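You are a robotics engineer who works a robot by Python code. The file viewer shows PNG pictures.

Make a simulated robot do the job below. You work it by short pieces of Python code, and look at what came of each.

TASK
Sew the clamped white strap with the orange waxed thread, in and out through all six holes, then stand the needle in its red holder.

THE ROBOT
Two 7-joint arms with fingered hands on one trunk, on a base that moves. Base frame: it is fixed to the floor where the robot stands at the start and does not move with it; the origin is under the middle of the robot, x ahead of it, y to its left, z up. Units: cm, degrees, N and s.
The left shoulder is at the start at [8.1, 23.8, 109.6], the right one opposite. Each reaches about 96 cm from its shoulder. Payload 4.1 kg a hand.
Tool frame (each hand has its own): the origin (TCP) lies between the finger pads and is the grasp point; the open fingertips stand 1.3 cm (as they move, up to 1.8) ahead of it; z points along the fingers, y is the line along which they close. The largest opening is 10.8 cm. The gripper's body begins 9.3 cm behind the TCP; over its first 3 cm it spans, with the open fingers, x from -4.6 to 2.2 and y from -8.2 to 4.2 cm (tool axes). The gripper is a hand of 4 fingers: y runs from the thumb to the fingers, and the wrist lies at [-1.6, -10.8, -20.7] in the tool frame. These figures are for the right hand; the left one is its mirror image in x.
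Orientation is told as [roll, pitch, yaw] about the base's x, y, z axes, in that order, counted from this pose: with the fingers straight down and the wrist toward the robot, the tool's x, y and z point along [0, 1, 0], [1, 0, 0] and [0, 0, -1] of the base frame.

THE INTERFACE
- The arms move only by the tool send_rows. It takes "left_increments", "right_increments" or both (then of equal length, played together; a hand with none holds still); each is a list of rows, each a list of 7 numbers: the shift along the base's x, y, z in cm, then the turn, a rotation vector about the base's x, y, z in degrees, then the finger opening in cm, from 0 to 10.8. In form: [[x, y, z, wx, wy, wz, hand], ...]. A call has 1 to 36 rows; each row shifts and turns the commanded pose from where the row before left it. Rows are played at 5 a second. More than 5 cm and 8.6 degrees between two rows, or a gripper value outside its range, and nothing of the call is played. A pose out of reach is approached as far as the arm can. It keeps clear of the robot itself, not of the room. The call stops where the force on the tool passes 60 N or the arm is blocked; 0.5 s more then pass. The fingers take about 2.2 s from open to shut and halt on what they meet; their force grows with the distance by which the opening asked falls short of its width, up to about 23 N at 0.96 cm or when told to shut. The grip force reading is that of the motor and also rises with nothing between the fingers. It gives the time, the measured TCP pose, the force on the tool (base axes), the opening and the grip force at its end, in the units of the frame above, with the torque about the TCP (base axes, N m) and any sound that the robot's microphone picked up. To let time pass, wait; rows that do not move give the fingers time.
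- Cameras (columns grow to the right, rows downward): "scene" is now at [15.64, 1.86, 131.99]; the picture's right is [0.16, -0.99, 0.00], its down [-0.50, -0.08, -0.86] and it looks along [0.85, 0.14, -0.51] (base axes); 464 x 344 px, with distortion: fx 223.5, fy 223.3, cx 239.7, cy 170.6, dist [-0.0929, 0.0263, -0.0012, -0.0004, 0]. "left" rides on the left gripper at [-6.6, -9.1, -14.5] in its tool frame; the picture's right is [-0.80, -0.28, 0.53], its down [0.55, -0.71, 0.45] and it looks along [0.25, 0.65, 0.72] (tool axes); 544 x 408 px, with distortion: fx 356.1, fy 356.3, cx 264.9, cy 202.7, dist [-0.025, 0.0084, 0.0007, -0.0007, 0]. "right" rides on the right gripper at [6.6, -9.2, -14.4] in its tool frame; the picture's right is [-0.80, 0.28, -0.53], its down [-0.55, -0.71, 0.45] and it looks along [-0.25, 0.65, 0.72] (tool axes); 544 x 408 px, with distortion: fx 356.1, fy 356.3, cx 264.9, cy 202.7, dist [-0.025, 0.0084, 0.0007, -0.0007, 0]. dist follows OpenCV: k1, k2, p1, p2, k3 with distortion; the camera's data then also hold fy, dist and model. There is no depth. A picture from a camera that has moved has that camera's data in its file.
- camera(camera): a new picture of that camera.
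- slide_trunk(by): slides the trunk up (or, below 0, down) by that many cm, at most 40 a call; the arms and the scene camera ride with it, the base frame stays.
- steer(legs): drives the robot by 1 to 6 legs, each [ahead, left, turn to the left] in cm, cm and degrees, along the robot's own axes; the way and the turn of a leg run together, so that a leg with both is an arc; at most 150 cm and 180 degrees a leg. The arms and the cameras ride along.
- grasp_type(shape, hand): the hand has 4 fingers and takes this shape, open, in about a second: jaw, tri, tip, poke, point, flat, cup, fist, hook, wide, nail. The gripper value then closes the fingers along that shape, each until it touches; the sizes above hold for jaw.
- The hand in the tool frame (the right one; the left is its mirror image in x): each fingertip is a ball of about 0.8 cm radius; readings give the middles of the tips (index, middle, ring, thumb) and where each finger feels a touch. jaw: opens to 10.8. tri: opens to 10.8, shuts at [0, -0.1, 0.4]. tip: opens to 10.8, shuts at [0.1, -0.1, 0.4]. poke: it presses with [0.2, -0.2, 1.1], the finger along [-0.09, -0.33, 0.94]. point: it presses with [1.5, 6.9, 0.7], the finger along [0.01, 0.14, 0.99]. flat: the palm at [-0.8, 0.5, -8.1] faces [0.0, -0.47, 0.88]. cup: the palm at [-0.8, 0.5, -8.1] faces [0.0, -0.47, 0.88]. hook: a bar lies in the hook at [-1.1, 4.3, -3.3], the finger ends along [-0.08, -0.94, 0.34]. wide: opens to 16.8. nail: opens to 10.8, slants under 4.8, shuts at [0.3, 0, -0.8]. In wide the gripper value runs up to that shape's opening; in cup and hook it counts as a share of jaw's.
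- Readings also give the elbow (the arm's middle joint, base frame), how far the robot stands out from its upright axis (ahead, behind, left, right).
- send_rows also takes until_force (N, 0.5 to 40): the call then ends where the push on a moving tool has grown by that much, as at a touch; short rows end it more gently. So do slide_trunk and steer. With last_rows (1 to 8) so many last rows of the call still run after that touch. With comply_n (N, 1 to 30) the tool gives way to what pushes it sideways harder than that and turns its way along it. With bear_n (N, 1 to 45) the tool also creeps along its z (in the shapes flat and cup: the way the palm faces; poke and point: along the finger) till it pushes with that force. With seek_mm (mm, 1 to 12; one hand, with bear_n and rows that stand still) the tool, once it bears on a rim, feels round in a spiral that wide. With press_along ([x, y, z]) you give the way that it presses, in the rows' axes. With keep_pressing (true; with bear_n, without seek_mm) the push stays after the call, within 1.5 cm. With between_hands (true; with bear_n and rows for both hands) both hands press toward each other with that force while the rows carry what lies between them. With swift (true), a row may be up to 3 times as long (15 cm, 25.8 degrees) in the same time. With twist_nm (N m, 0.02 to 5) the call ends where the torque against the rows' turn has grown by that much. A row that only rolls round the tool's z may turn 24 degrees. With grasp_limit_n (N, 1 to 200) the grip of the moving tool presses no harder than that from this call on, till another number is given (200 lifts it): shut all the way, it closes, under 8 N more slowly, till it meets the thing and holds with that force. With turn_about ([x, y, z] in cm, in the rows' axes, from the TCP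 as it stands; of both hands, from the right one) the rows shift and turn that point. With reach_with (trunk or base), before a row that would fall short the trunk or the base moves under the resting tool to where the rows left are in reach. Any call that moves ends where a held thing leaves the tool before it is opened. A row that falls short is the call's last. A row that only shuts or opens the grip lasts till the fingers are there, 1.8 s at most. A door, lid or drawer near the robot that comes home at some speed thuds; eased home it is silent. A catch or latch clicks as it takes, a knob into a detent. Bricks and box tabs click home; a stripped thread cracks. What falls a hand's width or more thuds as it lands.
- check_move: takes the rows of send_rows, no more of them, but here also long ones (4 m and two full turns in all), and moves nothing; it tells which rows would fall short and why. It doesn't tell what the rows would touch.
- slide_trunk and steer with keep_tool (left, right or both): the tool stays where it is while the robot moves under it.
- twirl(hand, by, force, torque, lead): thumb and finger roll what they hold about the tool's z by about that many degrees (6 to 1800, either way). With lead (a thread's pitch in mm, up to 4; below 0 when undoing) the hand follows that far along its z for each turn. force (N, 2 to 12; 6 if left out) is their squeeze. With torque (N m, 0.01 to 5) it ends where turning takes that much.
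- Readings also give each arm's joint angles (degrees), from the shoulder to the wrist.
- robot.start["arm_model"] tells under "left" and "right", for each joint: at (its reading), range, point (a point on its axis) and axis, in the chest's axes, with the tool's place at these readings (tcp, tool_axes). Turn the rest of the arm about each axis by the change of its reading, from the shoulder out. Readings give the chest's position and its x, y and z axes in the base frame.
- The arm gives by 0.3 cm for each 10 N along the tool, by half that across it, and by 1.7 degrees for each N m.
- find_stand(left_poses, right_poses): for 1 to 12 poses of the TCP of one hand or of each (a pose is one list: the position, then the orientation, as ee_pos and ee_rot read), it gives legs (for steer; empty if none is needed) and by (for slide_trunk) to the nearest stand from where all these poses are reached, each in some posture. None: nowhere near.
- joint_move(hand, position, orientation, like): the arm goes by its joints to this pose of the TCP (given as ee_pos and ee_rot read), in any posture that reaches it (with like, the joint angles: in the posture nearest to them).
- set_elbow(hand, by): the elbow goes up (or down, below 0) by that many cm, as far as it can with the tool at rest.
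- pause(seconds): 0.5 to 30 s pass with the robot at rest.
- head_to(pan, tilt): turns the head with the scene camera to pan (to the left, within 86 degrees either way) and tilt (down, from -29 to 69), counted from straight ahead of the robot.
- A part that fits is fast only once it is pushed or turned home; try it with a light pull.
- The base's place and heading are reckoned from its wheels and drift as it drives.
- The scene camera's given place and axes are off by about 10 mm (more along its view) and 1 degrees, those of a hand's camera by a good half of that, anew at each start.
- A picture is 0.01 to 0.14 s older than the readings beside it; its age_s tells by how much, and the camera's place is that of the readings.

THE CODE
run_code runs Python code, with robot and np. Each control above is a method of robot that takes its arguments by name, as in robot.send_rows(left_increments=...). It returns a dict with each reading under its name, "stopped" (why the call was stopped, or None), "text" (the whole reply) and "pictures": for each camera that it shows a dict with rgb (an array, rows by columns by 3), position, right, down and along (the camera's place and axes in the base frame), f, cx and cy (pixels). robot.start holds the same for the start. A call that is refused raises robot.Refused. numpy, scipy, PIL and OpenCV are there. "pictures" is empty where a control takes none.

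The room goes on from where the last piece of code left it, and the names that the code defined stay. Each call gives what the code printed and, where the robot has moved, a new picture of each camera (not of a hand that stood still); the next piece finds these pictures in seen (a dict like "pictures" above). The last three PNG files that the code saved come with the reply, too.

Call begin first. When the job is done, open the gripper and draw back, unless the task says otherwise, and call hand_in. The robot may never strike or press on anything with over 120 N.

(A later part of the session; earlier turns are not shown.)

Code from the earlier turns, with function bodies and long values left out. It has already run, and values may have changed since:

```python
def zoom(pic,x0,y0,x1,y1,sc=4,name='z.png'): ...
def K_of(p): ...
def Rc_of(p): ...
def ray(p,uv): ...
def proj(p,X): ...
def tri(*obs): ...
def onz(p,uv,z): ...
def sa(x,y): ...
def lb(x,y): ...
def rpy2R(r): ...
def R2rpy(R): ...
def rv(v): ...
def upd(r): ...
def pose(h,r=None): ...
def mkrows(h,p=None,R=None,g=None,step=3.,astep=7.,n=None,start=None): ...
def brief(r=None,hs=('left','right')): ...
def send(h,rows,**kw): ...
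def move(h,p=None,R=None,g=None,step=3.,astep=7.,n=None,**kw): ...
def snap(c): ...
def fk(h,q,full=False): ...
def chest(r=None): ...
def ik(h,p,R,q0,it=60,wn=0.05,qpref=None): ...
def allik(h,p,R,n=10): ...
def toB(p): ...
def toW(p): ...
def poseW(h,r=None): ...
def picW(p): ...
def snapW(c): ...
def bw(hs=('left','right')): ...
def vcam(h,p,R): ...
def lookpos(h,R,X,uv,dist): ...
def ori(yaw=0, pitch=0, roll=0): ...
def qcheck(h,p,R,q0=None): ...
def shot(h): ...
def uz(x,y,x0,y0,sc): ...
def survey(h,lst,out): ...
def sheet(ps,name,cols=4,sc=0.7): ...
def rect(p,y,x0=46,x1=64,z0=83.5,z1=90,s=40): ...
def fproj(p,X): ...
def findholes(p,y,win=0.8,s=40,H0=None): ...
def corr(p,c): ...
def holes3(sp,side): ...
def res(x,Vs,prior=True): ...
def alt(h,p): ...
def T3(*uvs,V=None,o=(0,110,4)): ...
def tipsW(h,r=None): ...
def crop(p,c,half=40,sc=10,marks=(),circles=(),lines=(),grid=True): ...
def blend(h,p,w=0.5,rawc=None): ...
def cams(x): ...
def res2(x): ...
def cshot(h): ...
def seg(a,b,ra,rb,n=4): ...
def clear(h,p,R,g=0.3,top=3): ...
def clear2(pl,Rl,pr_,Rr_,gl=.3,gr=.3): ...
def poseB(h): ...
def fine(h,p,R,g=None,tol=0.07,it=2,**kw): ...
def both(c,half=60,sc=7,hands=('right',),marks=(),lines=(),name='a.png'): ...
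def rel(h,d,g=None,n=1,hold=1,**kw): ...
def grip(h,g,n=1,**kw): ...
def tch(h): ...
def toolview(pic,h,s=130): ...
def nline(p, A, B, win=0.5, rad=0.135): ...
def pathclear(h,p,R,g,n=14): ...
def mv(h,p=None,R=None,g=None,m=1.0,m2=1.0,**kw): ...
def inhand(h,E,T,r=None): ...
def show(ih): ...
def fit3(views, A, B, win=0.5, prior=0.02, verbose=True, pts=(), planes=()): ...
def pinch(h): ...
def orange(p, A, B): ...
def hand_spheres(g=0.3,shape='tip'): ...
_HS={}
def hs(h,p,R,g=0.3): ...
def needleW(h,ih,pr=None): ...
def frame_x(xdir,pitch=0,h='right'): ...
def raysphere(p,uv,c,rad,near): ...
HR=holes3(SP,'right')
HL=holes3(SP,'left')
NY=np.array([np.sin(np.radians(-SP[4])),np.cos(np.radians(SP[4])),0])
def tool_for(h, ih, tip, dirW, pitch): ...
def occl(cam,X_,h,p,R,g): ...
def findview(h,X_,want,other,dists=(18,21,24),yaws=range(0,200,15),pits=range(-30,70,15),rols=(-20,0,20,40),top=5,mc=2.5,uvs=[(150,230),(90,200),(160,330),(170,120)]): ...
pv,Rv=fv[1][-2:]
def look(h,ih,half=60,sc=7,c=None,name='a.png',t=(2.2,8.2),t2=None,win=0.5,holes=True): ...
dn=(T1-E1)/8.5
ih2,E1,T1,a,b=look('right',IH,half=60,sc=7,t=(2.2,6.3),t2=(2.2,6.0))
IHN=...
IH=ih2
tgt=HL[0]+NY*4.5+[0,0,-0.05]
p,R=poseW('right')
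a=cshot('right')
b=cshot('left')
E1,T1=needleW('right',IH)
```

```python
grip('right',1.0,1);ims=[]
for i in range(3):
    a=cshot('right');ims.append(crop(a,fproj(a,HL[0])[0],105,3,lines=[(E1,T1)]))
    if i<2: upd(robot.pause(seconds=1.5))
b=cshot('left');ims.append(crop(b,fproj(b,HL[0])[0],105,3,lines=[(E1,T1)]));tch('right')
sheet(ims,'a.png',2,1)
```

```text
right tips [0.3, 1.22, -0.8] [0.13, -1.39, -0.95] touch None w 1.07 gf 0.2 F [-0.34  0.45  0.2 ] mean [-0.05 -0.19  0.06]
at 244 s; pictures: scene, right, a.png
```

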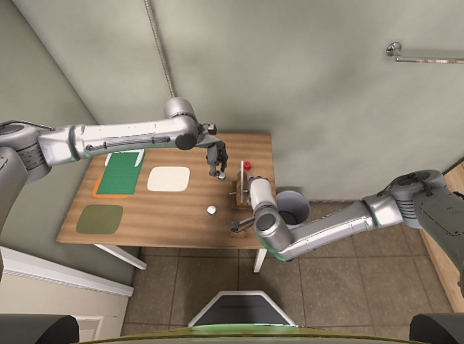

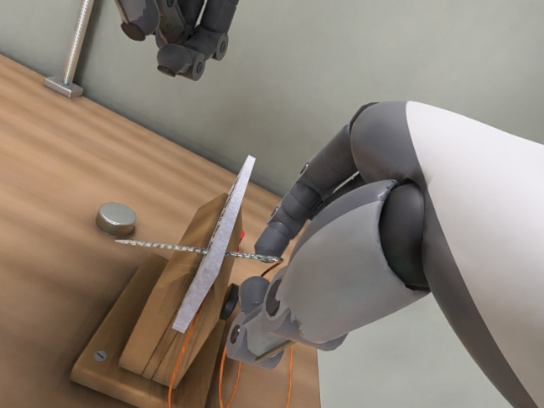

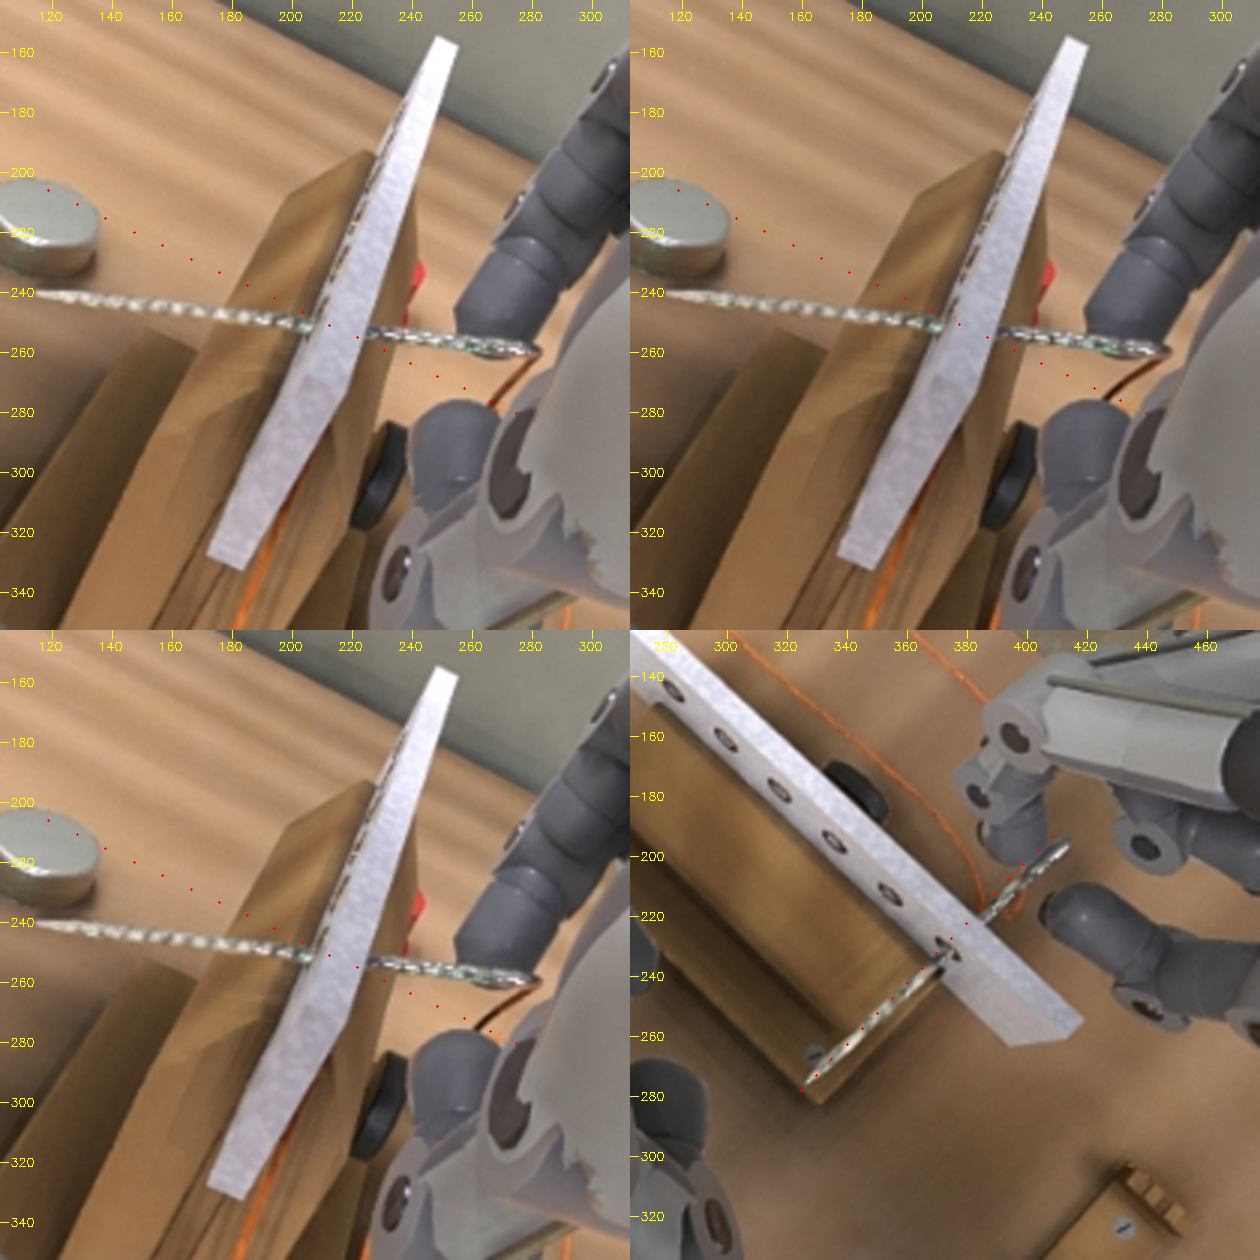

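```python
HM=(HR+HL)/2
def inhole(i,sgn,prot,tilt,views,win=0.7,name='a.png',seg_=None,yaw=0,half=105,sc=4):
    # needle pointing sgn*NY, standing prot cm out of the exit face
    d=rv([0,0,yaw])@(sgn*NY)*np.cos(np.radians(tilt))+np.array([0,0,np.sin(np.radians(tilt))])
    T=HM[i]+d*(prot+0.34);E=T-8.5*d;t0=8.5-prot
    vs=[(q,*(sg or (t0+0.7,8.1))) for q,sg in zip(views,seg_ or [None]*len(views))]
    E,T=fit3(vs,E,T,win=win,pts=[(HM[i],0.4)]);d=(T-E)/8.5
    c=E+d*((HM[i]-E)@NY)/(d@NY);print('tilt %.1f yaw %.1f'%(np.degrees(np.arcsin(d[2])),np.degrees(np.arctan2(np.cross(sgn*NY,d)[2],sgn*NY@d))),'off hole',c-HM[i])
    sheet([crop(q,fproj(q,(E+T)/2)[0],half,sc,lines=[(E,T)],marks=[T,E]) for q in views],name,2,1)
    return E,T
def tips_end(q,E,T,rng=(-1.2,1.2)):
    pass
E1,T1=inhole(0,1,4.65,-19,[a,b])
grip('right',2.0,1);p,R=poseW('right');mv('right',p+[0,-0.5,3.5],R,step=1,m=0.3);mv('right',p+[-1,-6,5],R)
def takepose(h,E,T,i,a_,pitch,dz=-0.2):
    # pinch a_ cm from the exit face, index side toward the tip; needle dz above the pocket
    d=(T-E)/8.5;sgn=np.sign(d@NY);face=(HL if sgn>0 else HR)[i];X_=E+d*(((face+sgn*NY*a_)-E)@NY)/(d@NY)
    ih=dict(IHN[h]);ih['c']=ih['c']+[0,-0.08,dz]
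    p,R=tool_for(h,ih,X_,d,pitch);return p,R,float((T-X_)@d)
pt,Rt,s=takepose('left',E1,T1,0,1.4,-15);print(pt,R2rpy(Rt),s,clear('left',pt,Rt,1.4),clear2(pt,Rt,*poseW('right'),1.4,2),qcheck('left',pt,Rt,[70,18,-95,70,119,-75,-122]))
bw()
```

```text
view 25.8 [0.1  0.29];  view 27.9 [ 0.1  -0.01];
  view 25.8 [0. 0.];  view 28.0 [ 0.03 -0.01];
tilt -23.3 yaw -1.2 off hole [-0.11  0.    0.02]
[51.16  1.15 86.45] [  13.16   13.29 -174.71] 3.0935118706235407 [(0.4, 'strap'), (0.6, 'clampT'), (1.62, 'clamp')] (5.52, (31, 11)) (array([  61.,   29.,  -83.,   94.,   92.,  -68., -110.]), np.float64(0.0), 47, array([ 42.44,  33.37, 121.74]))
t 246.7 stopped: None
  left [54.24  6.57 93.98] [-22.9  28.3 -25.9] F [ 0.2  -0.03  0.2 ] w 1.45 gf 0.1 q [56.2, 44.5, -75.2, 105.2, 71.3, -58.6, 57.0] el [ 38.68  43.62 123.36]
  right [50.04 -8.79 92.02] [ 11.1 -24.5  -2.8] F [0.68 0.51 0.4 ] w 2.02 gf 0.0 q [46.4, 43.6, -106.2, 118.2, -28.7, -83.4, 126.2] el [ 33.54 -45.11 116.98]
  >> ["right joints allow a turn about the tool's z of: [100.0, -150.0]"]
at 247 s; pictures: scene, right, a.png
```

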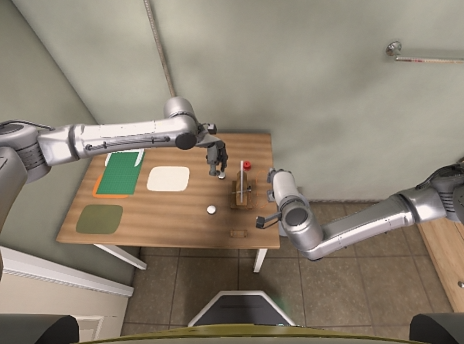

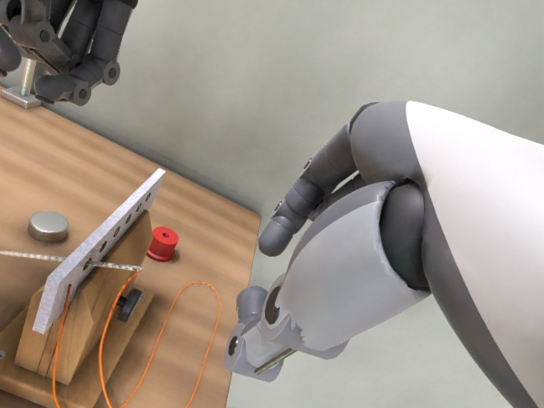

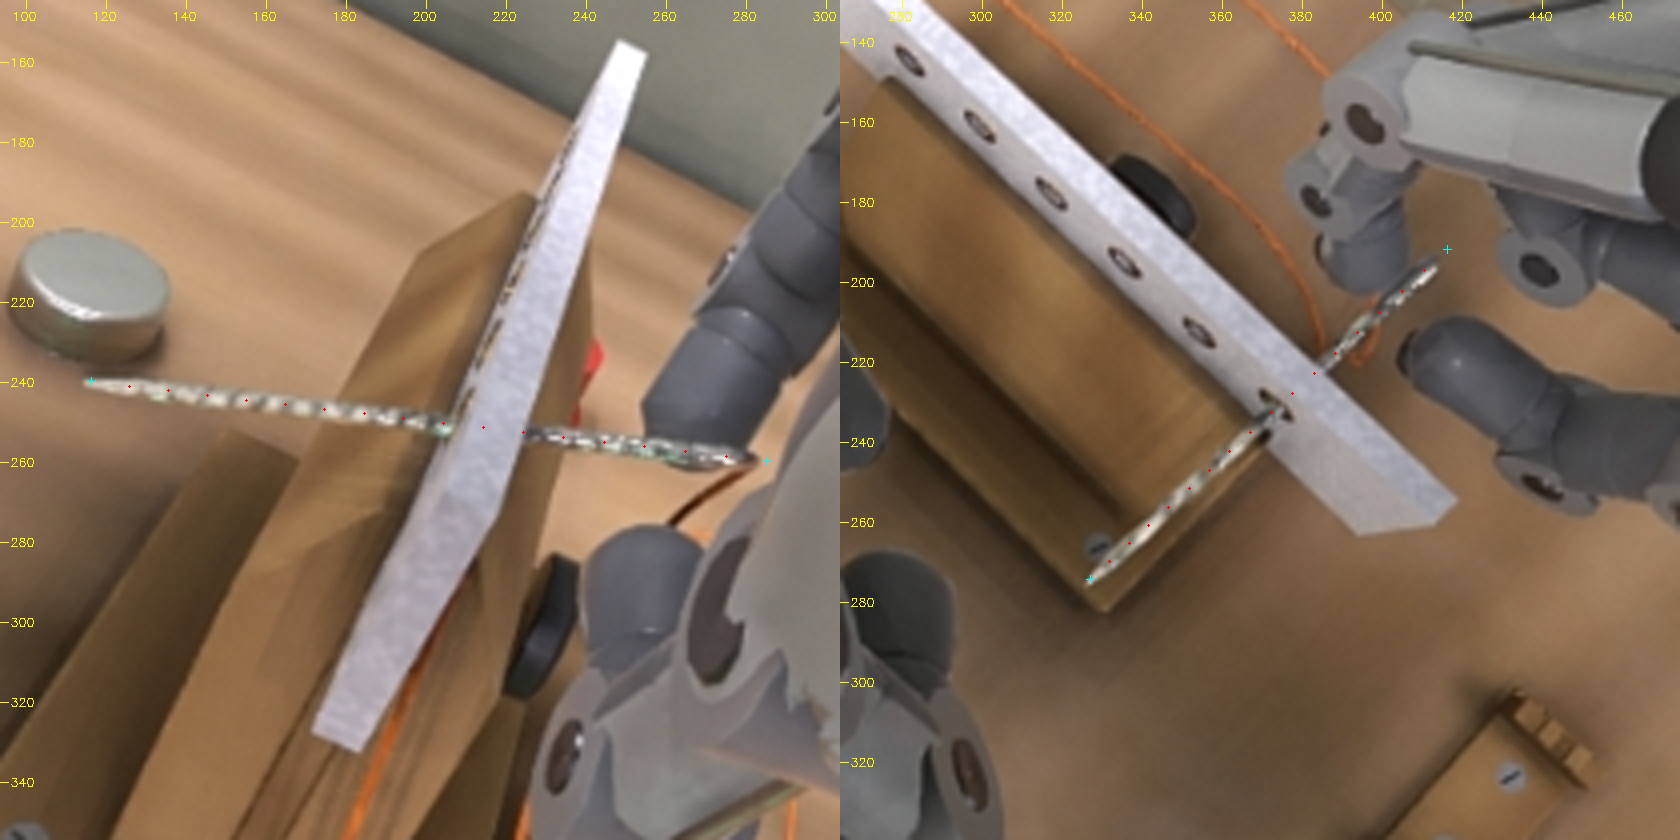

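```python
ptu=pt-2.5*Rt[:,2]
fv=findview('right',HL[0]+[0,2.2,-0.9],[-1,0.05,0.5],[(pt,Rt),(ptu,Rt),(pt+[0,3,1],Rt)],dists=(20,23,26,29),yaws=range(-45,60,15),pits=range(0,70,10),rols=(-20,0,20,40))
mv('left',[53,11,96],ori(-100,0,0),step=2);mv('left',ptu+[0,3,3],Rt);bw(['left'])
```

```text
t 252.6 stopped: None
  left [50.64  4.53 91.87] [  13.4   13.5 -174.6] F [ 0.66 -0.3   0.3 ] w 1.45 gf 0.1 q [63.3, 37.5, -81.0, 104.9, 94.1, -70.2, -106.3] el [ 42.25  38.29 125.21]
  >> ["left joints allow a turn about the tool's z of: [160.0, -180.0]"]
at 253 s; pictures: scene, left
```

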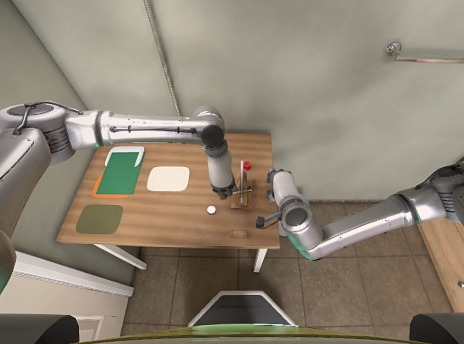

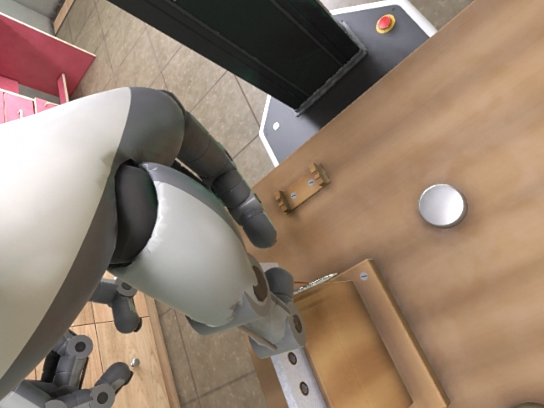

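```python
fv=findview('right',HL[0]+[0,3.6,-1.6],[-1,0.0,0.45],[(pt,Rt),(ptu,Rt),(pt+[0,3,1],Rt)],dists=(20,23,26,29,32),yaws=range(-45,60,15),pits=range(0,70,10),rols=(-20,0,20,40))
```

```text
(-15, 40, 20, (90, 200), 20, 6, 3.68, 3.17, array([46.7 , -4.91, 84.8 ])) [ -0.  16. -63.  88. -76. -70. 124.] 39
(-30, 30, 40, (90, 200), 20, 6, 2.87, 5.02, array([45.35, -3.08, 81.88])) [ -6.   9. -57.  82. -79. -67. 146.] 26
(-30, 30, 20, (90, 200), 20, 9, 3.72, 2.79, array([44.94, -3.78, 85.1 ])) [ -6.   6. -58.  90. -71. -76. 115.] 29
(-45, 20, 40, (90, 200), 20, 8, 3.88, 5.08, array([44.02, -1.8 , 82.06])) [-10.   2. -55.  83. -75. -71. 142.] 25
(-45, 0, 40, (170, 120), 23, 9, 3.98, 3.91, array([40.76,  3.03, 81.8 ])) [-13.   4. -57.  94. -58. -61. 129.] 27
at 253 s; pictures: none, as the robot has not moved
```

```python
def obs_side(h,X_,d=26):
    sg=1 if h=='right' else -1;R=ori(-15*sg,40,20*sg);u=(90,200) if sg>0 else (439.8,200)
    return lookpos(h,R,X_,u,d),R
po,Ro=obs_side('right',HL[0]+[0,3.0,-1.6]);print(po,clear('right',po,Ro,2),clear2(pt,Rt,po,Ro,1.4,2),qcheck('right',po,Ro))
mv('right',[42,-10,90],Ro,g=1.4);mv('right',po,Ro,step=2)
mv('left',ptu,Rt,step=1.5);print(fine('left',ptu,Rt));bw()
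a=cshot('right');b=cshot('left')
E1,T1=inhole(0,1,4.7,-23,[a,b],seg_=[(4.6,8.1),(6.0,8.1)],half=70,sc=6,win=0.4)
```

```text
[40.99 -5.56 86.65] [(7.04, 'post1'), (7.49, 'strap'), (8.14, 'restb')] (5.72, (31, 2)) (array([ -7.,  18., -64.,  95., -80., -71., 121.]), np.float64(0.0), 41, array([  3.21, -33.22,  99.26]))
[-0.1   0.01 -0.04]
t 257.2 stopped: None
  left [50.68  1.64 88.88] [  13.3   13.2 -174.9] F [ 0.84  0.18 -1.5 ] w 1.45 gf 0.0 q [62.1, 31.7, -82.1, 98.7, 92.4, -69.4, -107.3] el [ 42.4   34.9  122.71]
  right [41.05 -5.6  86.62] [ 25.4 -37.2 -31. ] F [ 1.04 -0.46  0.1 ] w 1.35 gf 0.0 q [15.0, 24.9, -92.1, 97.4, -60.5, -97.8, 130.9] el [ 16.94 -36.98 101.73]
  >> ["left joints allow a turn about the tool's z of: [170.0, -170.0]"]
  view 25.9 [0.06 0.05];  view 29.2 [0.08 0.04];
  view 25.9 [0.01 0.  ];  view 29.2 [ 0.03 -0.01];
tilt -23.1 yaw -0.2 off hole [-0.08  0.   -0.04]
at 257 s; pictures: scene, right, left, a.png
```

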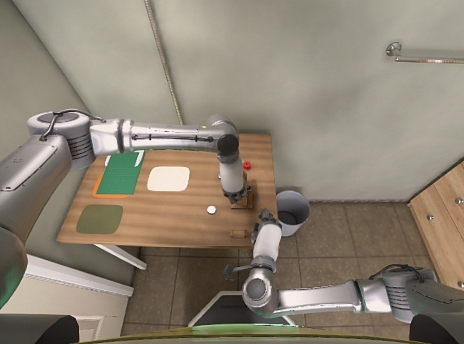

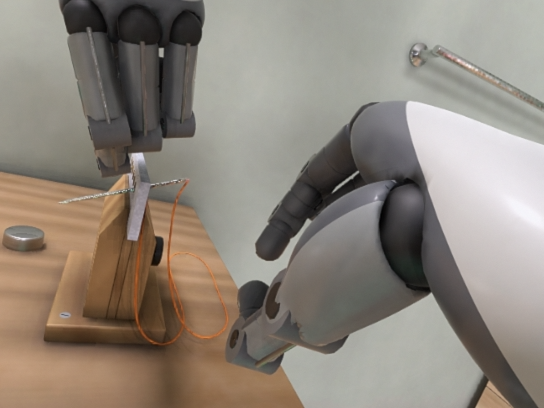

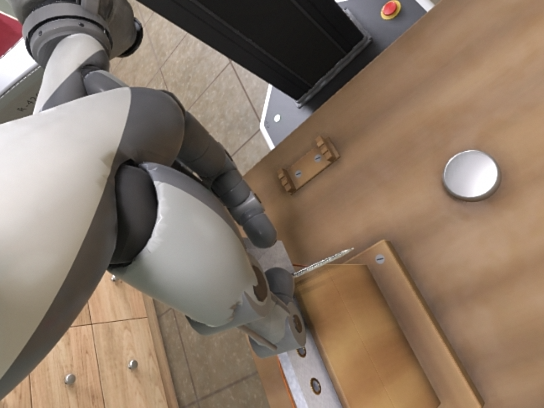

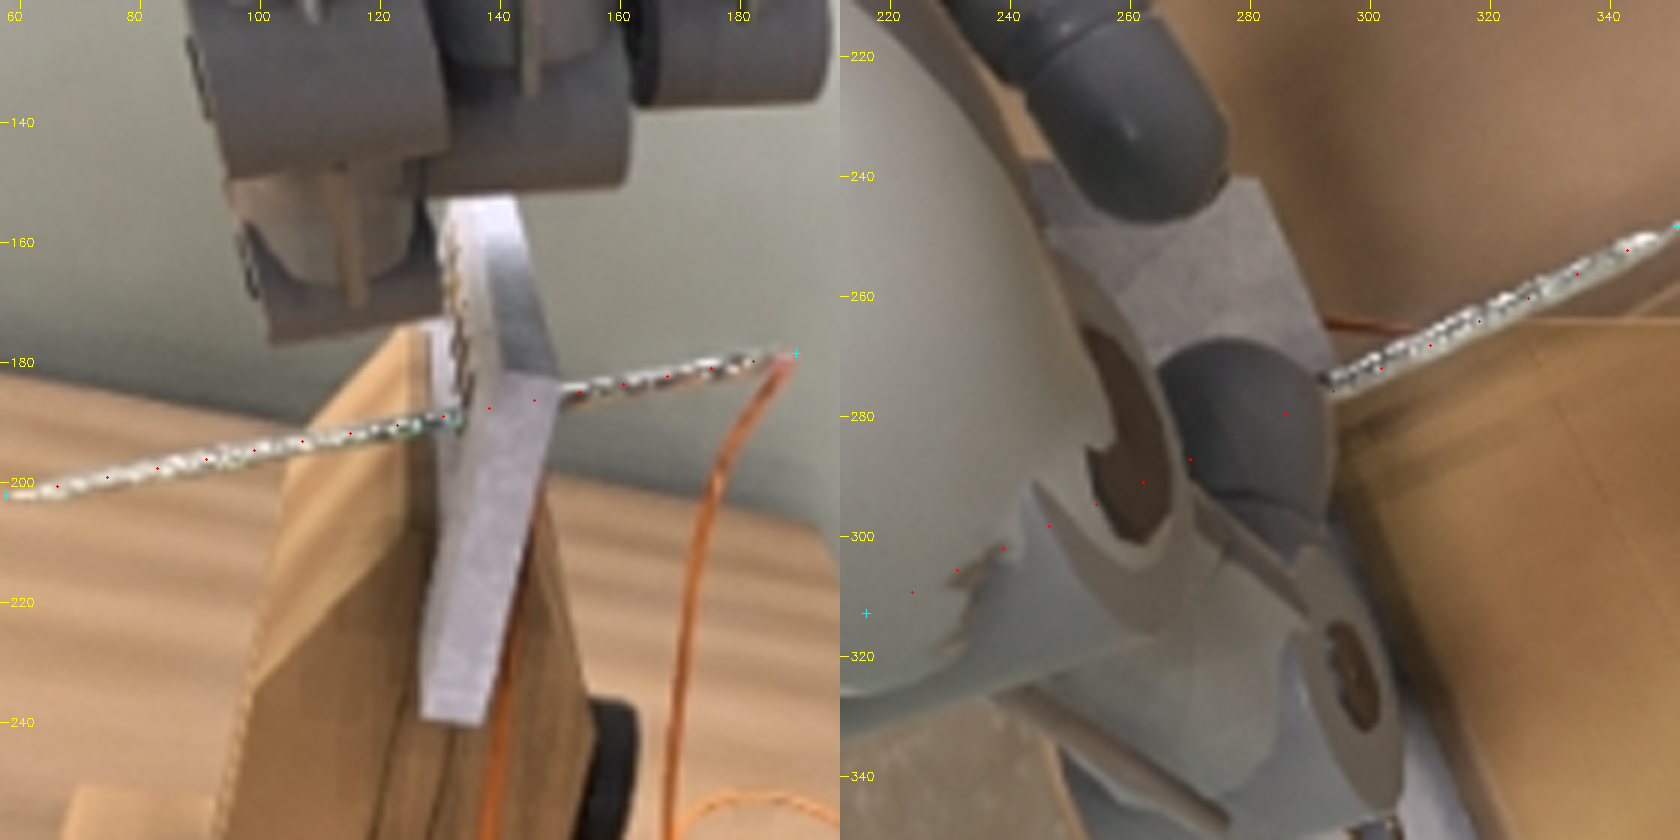

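```python
pt,Rt,s=takepose('left',E1,T1,0,1.5,-15);print(s,clear('left',pt,Rt,1.4))
mv('left',pt,Rt,step=0.6,m=0.2,until_force=3);print(fine('left',pt,Rt,it=1,until_force=3));tch('left')
a=cshot('right');b=cshot('left')
E1,T1=inhole(0,1,4.7,-23,[a,b],seg_=[(6.2,8.1),(6.3,8.1)],half=70,sc=6,win=0.3);print(show(inhand('left',E1,T1)))
```

```text
3.0293221955980525 [(0.34, 'strap'), (0.6, 'clampT'), (1.54, 'clamp')]
STOPPED stopped in row 5 (left hand): the force on the tool changed by as much as was asked; the commanded pose now lies on the row's line, as far along as the tool got
STOPPED stopped in row 2 (left hand): the force on the tool changed by as much as was asked; the commanded pose now lies on the row's line, as far along as the tool got
[-0.02  0.08 -0.18]
left tips [-0.37, 1.54, -0.76] [-0.03, -1.61, -0.9] touch [None, [1.11, 2.94, -2.58], None, None] w 1.45 gf 0.1 F [-0.27  0.24  0.2 ] mean None
  view 22.1 [0.04 0.05];  view 29.0 [ 0.01 -0.01];
  view 22.1 [0.01 0.  ];  view 28.9 [0.01 0.  ];
tilt -23.5 yaw -0.2 off hole [-0.03  0.   -0.01]
c [-0.29 -0.03 -0.17] d [-0.98 -0.03  0.2 ] s 3.15 ang -11.7 yaw -1.5
at 260 s; pictures: scene, left, a.png
```

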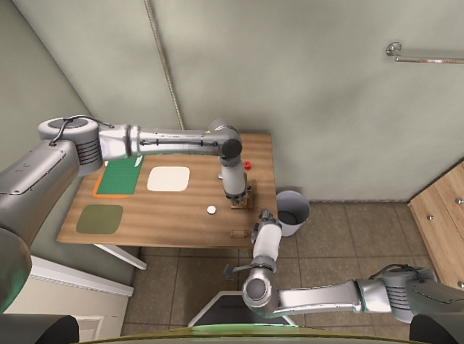

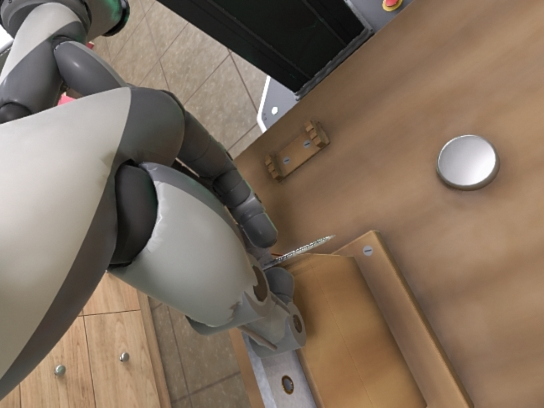

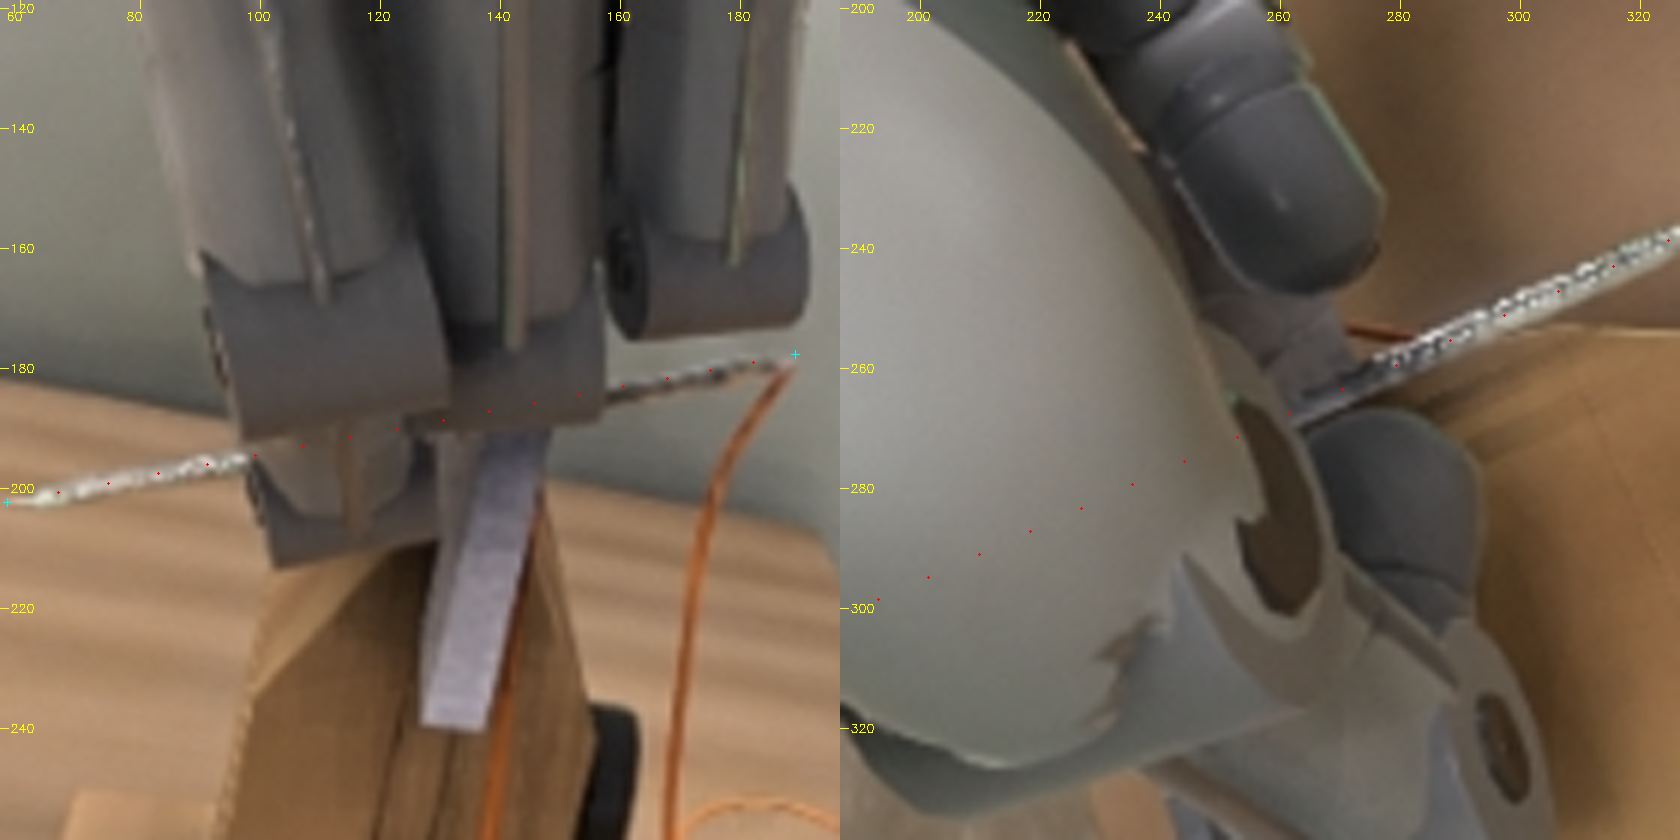

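```python
_old=hand_spheres
def hand_spheres(g=0.3,shape='nail'):
    c,rad=_old(g,shape);c=c.copy();c[20:23]=[[-1.05,3.15,-3.4],[-1.05,1.9,-3.4],[-1,0.7,-3.45]];return c,rad
_HS.clear();print(_old(0.3,'nail')[0][19:24]);print(clear('left',*poseW('left'),1.4))
pt,Rt,s=takepose('left',E1,T1,0,1.5,-5);print(s,clear('left',pt,Rt,1.4))
mv('left',pt,Rt,n=3,m=-0.2,until_force=3);print(fine('left',pt,Rt,it=1,until_force=3));tch('left')
a=cshot('right');b=cshot('left')
E1,T1=inhole(0,1,4.7,-23,[a,b],seg_=[(6.2,8.1),(6.3,8.1)],half=70,sc=6,win=0.3);ih=inhand('left',E1,T1);print(show(ih))
if -0.55<ih['c'][2]<-0.15 and abs(ih['c'][1])<0.25:
    grip('left',0,3,grasp_limit_n=8);tch('left')
    a,b=both(HL[0]+[0,1.5,-0.5],half=70,sc=6,hands=('left',),lines=[(E1,T1)],name='b.png')
```

```text
[[  0.    -3.8  -10.  ]
 [ -1.     3.2   -3.8 ]
 [ -1.     1.95  -3.75]
 [ -1.     0.7   -3.7 ]
 [ -1.     3.2   -3.8 ]]
[(0.11, 'strap'), (0.64, 'clampT'), (1.72, 'clamp')]
3.0322104701905066 [(0.35, 'strap'), (0.71, 'clampT'), (1.75, 'clamp')]
[-0.02  0.    0.02]
left tips [-0.22, 1.53, -0.85] [-0.03, -1.61, -0.9] touch None w 1.45 gf 0.1 F [-1.4   0.11 -0.6 ] mean None
  view 21.9 [0.03 0.05];  view 29.7 [0.04 0.  ];
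  view 21.9 [0. 0.];  view 29.7 [ 0.01 -0.01];
tilt -23.7 yaw -0.1 off hole [-0.03  0.    0.02]
c [-0.33  0.05 -0.36] d [-0.98 -0.02  0.2 ] s 2.99 ang -11.5 yaw -1.2
left tips [-0.28, 0.52, -0.78] [-0.29, -0.6, -0.94] touch [[-0.21, 0.15, -0.35], None, None, [-0.2, -0.01, -0.3]] w 0.01 gf 5.3 F [0.33 0.86 2.9 ] mean [0.17 0.12 0.64]
at 262 s; pictures: scene, left, a.png, b.png
```

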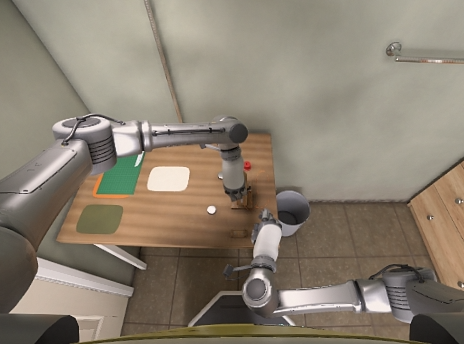

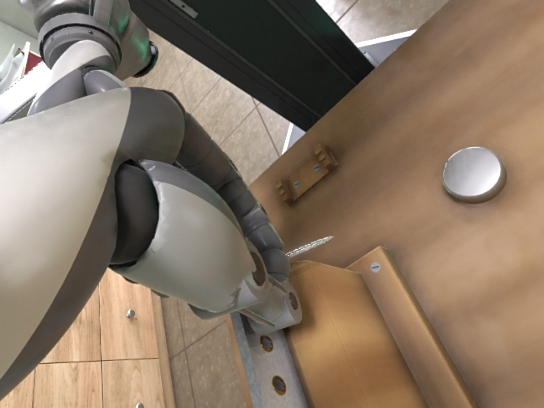

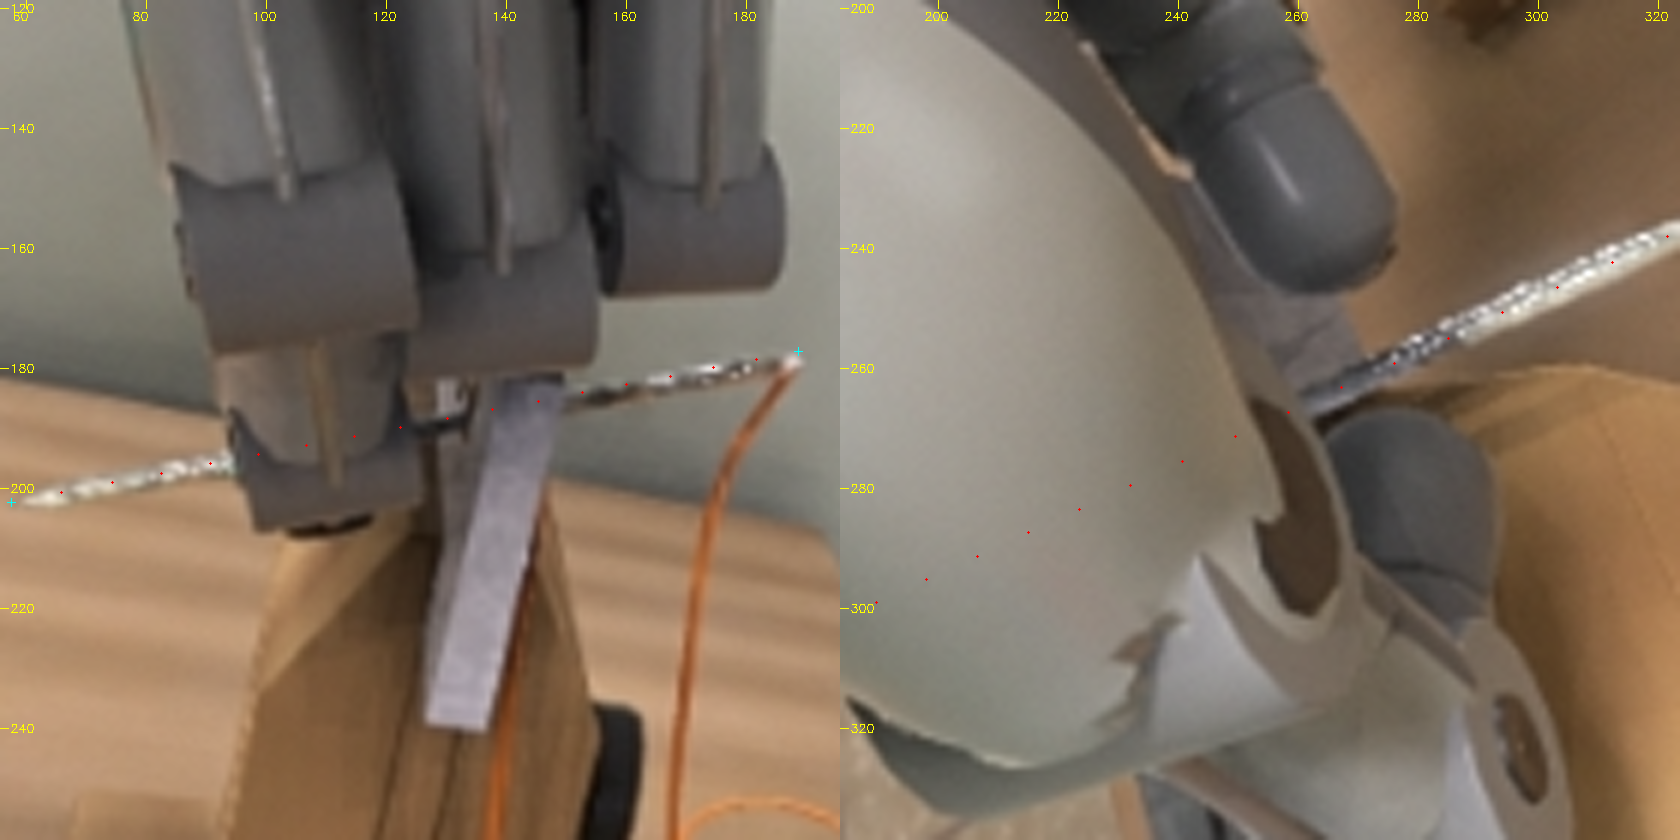

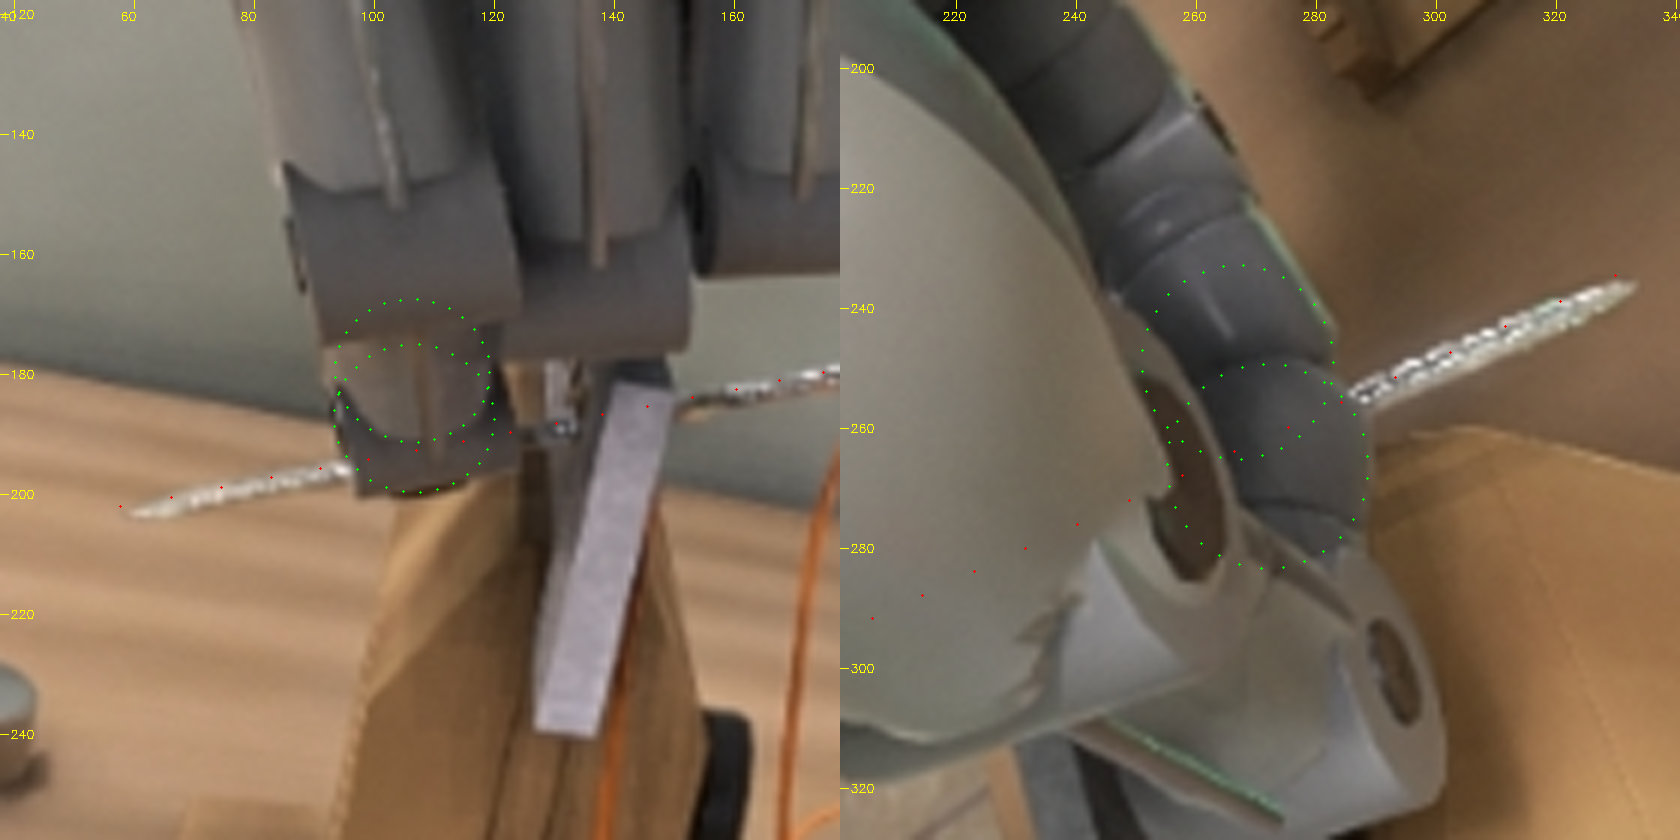

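```python
rel('left',[0,0.1,0.4],hold=3,grasp_limit_n=8);tch('left')
a=cshot('right');b=cshot('left')
E1,T1=inhole(0,1,4.7,-20,[a,b],seg_=[(6.4,8.1),(6.3,8.1)],half=70,sc=6,win=0.4);ih=inhand('left',E1,T1);print(show(ih))
```

```text
left tips [-0.28, 0.52, -0.78] [-0.18, -0.66, -0.93] touch [[-0.14, 0.09, -0.12], None, None, [0.04, 0.03, -0.2]] w 0.01 gf 3.5 F [0.54 0.22 0.2 ] mean [ 0.25  0.35 -1.27]
  view 22.3 [-0.17 -0.26];  view 28.2 [ 0.03 -0.04];
  view 22.5 [0. 0.];  view 28.1 [ 0.03 -0.01];
tilt -17.4 yaw -2.4 off hole [-0.05  0.    0.03]
c [-0.27  0.07 -0.01] d [-0.99 -0.07  0.1 ] s 2.93 ang -5.5 yaw -4.2
at 264 s; pictures: scene, a.png
```

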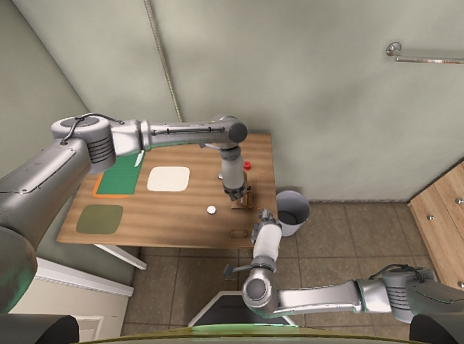

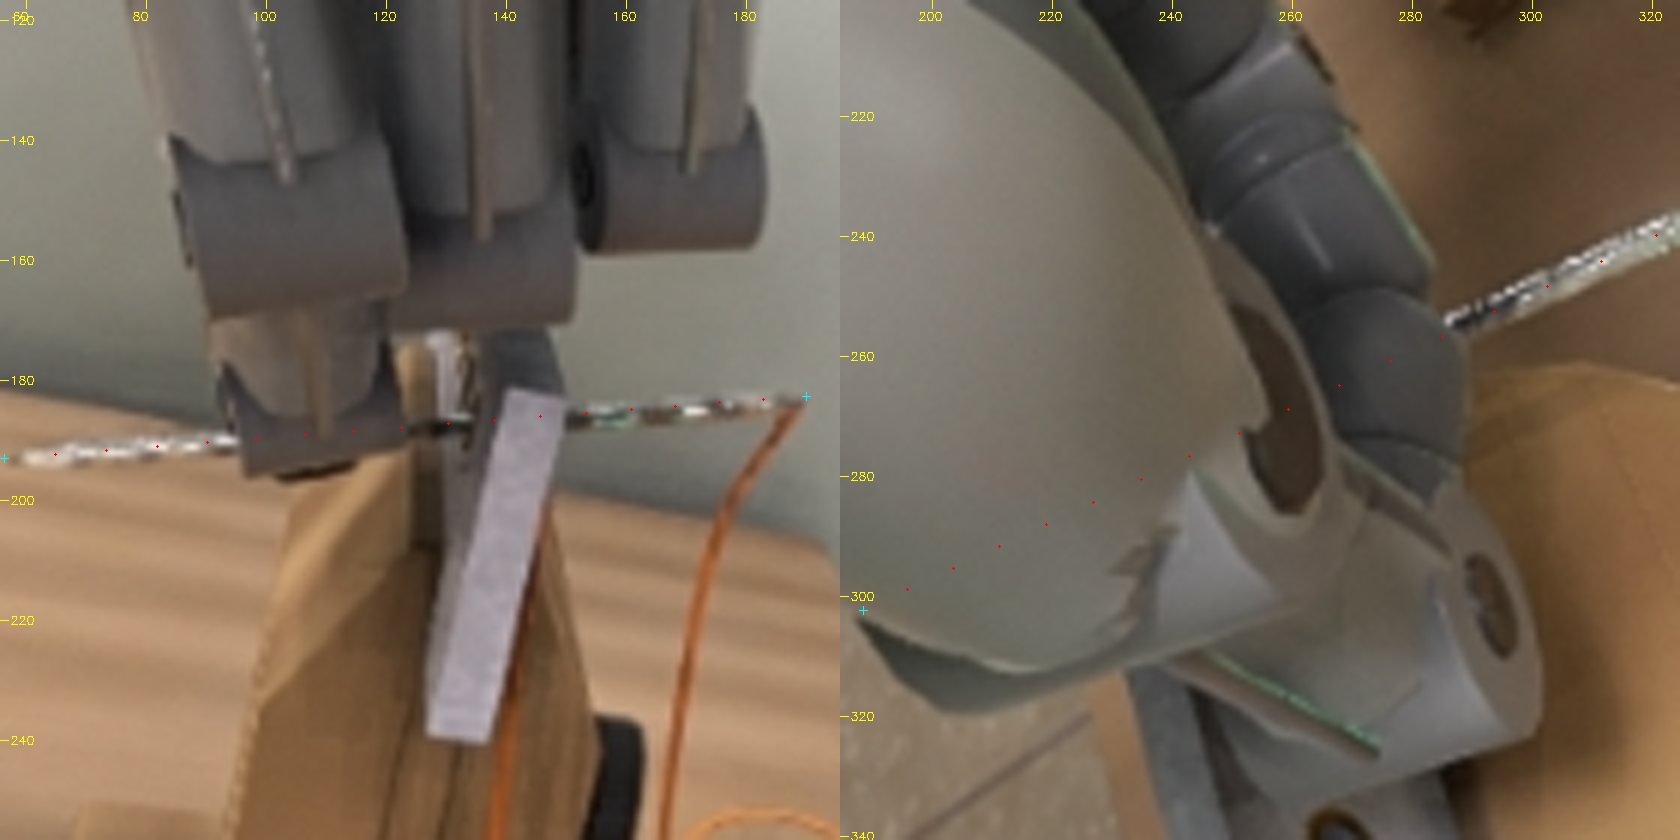

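```python
d=(T1-E1)/8.5
rel('left',d*2.0+[0,0,-0.2],n=5,hold=1,until_force=4);tch('left')
a=cshot('right');b=cshot('left')
E1,T1=inhole(0,1,6.7,-20,[a,b],seg_=[(6.4,8.1),(6.5,8.1)],half=70,sc=6,win=0.5);ih=inhand('left',E1,T1);print(show(ih))
```

```text
left tips [-0.28, 0.52, -0.78] [-0.31, -0.66, -0.86] touch [[-0.13, 0.16, -0.15], None, None, [-0.03, -0.14, -0.23]] w 0.01 gf 3.5 F [-0.78 -0.49  0.3 ] mean None
  view 19.3 [-0.17 -0.22];  view 29.2 [-0.04 -0.12];
  view 19.1 [ 0.03 -0.01];  view 29.3 [ 0.03 -0.02];
tilt -18.4 yaw -2.3 off hole [-0.05  0.   -0.01]
c [-0.27 -0.02 -0.03] d [-0.99 -0.07  0.11] s 2.95 ang -6.4 yaw -3.9
at 265 s; pictures: scene, left, a.png
```

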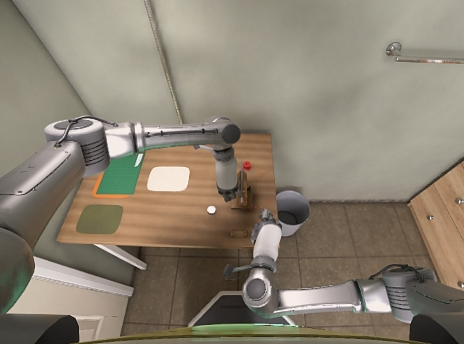

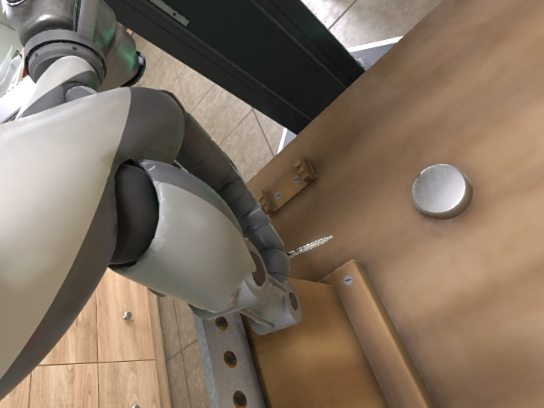

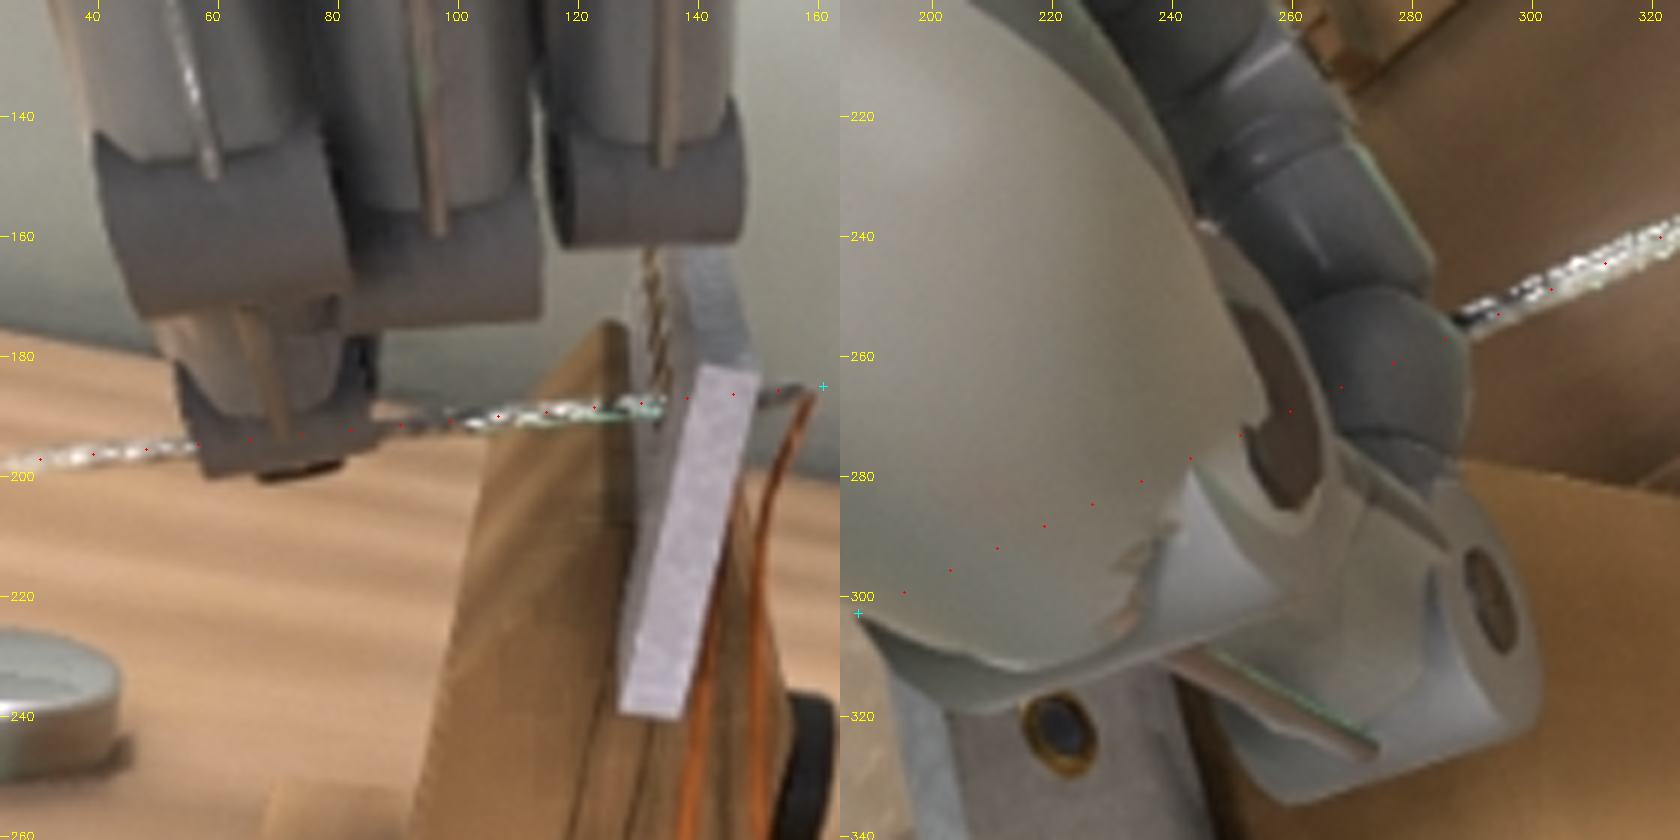

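```python
rel('left',[0,-0.08,-0.2],hold=0);grip('left',1.2,1);upd(robot.pause(seconds=0.5));tch('left')
a=cshot('right');b=cshot('left')
E1,T1=inhole(0,1,6.7,-24,[a,b],seg_=[(6.0,8.1),(5.5,8.1)],half=70,sc=6,win=0.5);ih=inhand('left',E1,T1);print(show(ih))
```

```text
left tips [-0.2, 1.43, -0.8] [-0.09, -1.43, -0.84] touch None w 1.22 gf 0.1 F [ 0.56 -0.29  0.  ] mean [ 0.12  0.26 -0.09]
  view 16.0 [-0.09 -0.06];  view 26.3 [ 0.01 -0.11];
  view 15.8 [0. 0.];  view 26.1 [ 0.04 -0.02];
tilt -24.0 yaw -2.0 off hole [-0.08  0.    0.05]
c [-0.25  0.03  0.01] d [-0.98 -0.05  0.21] s 2.88 ang -12.0 yaw -3.0
at 268 s; pictures: scene, left, a.png
```

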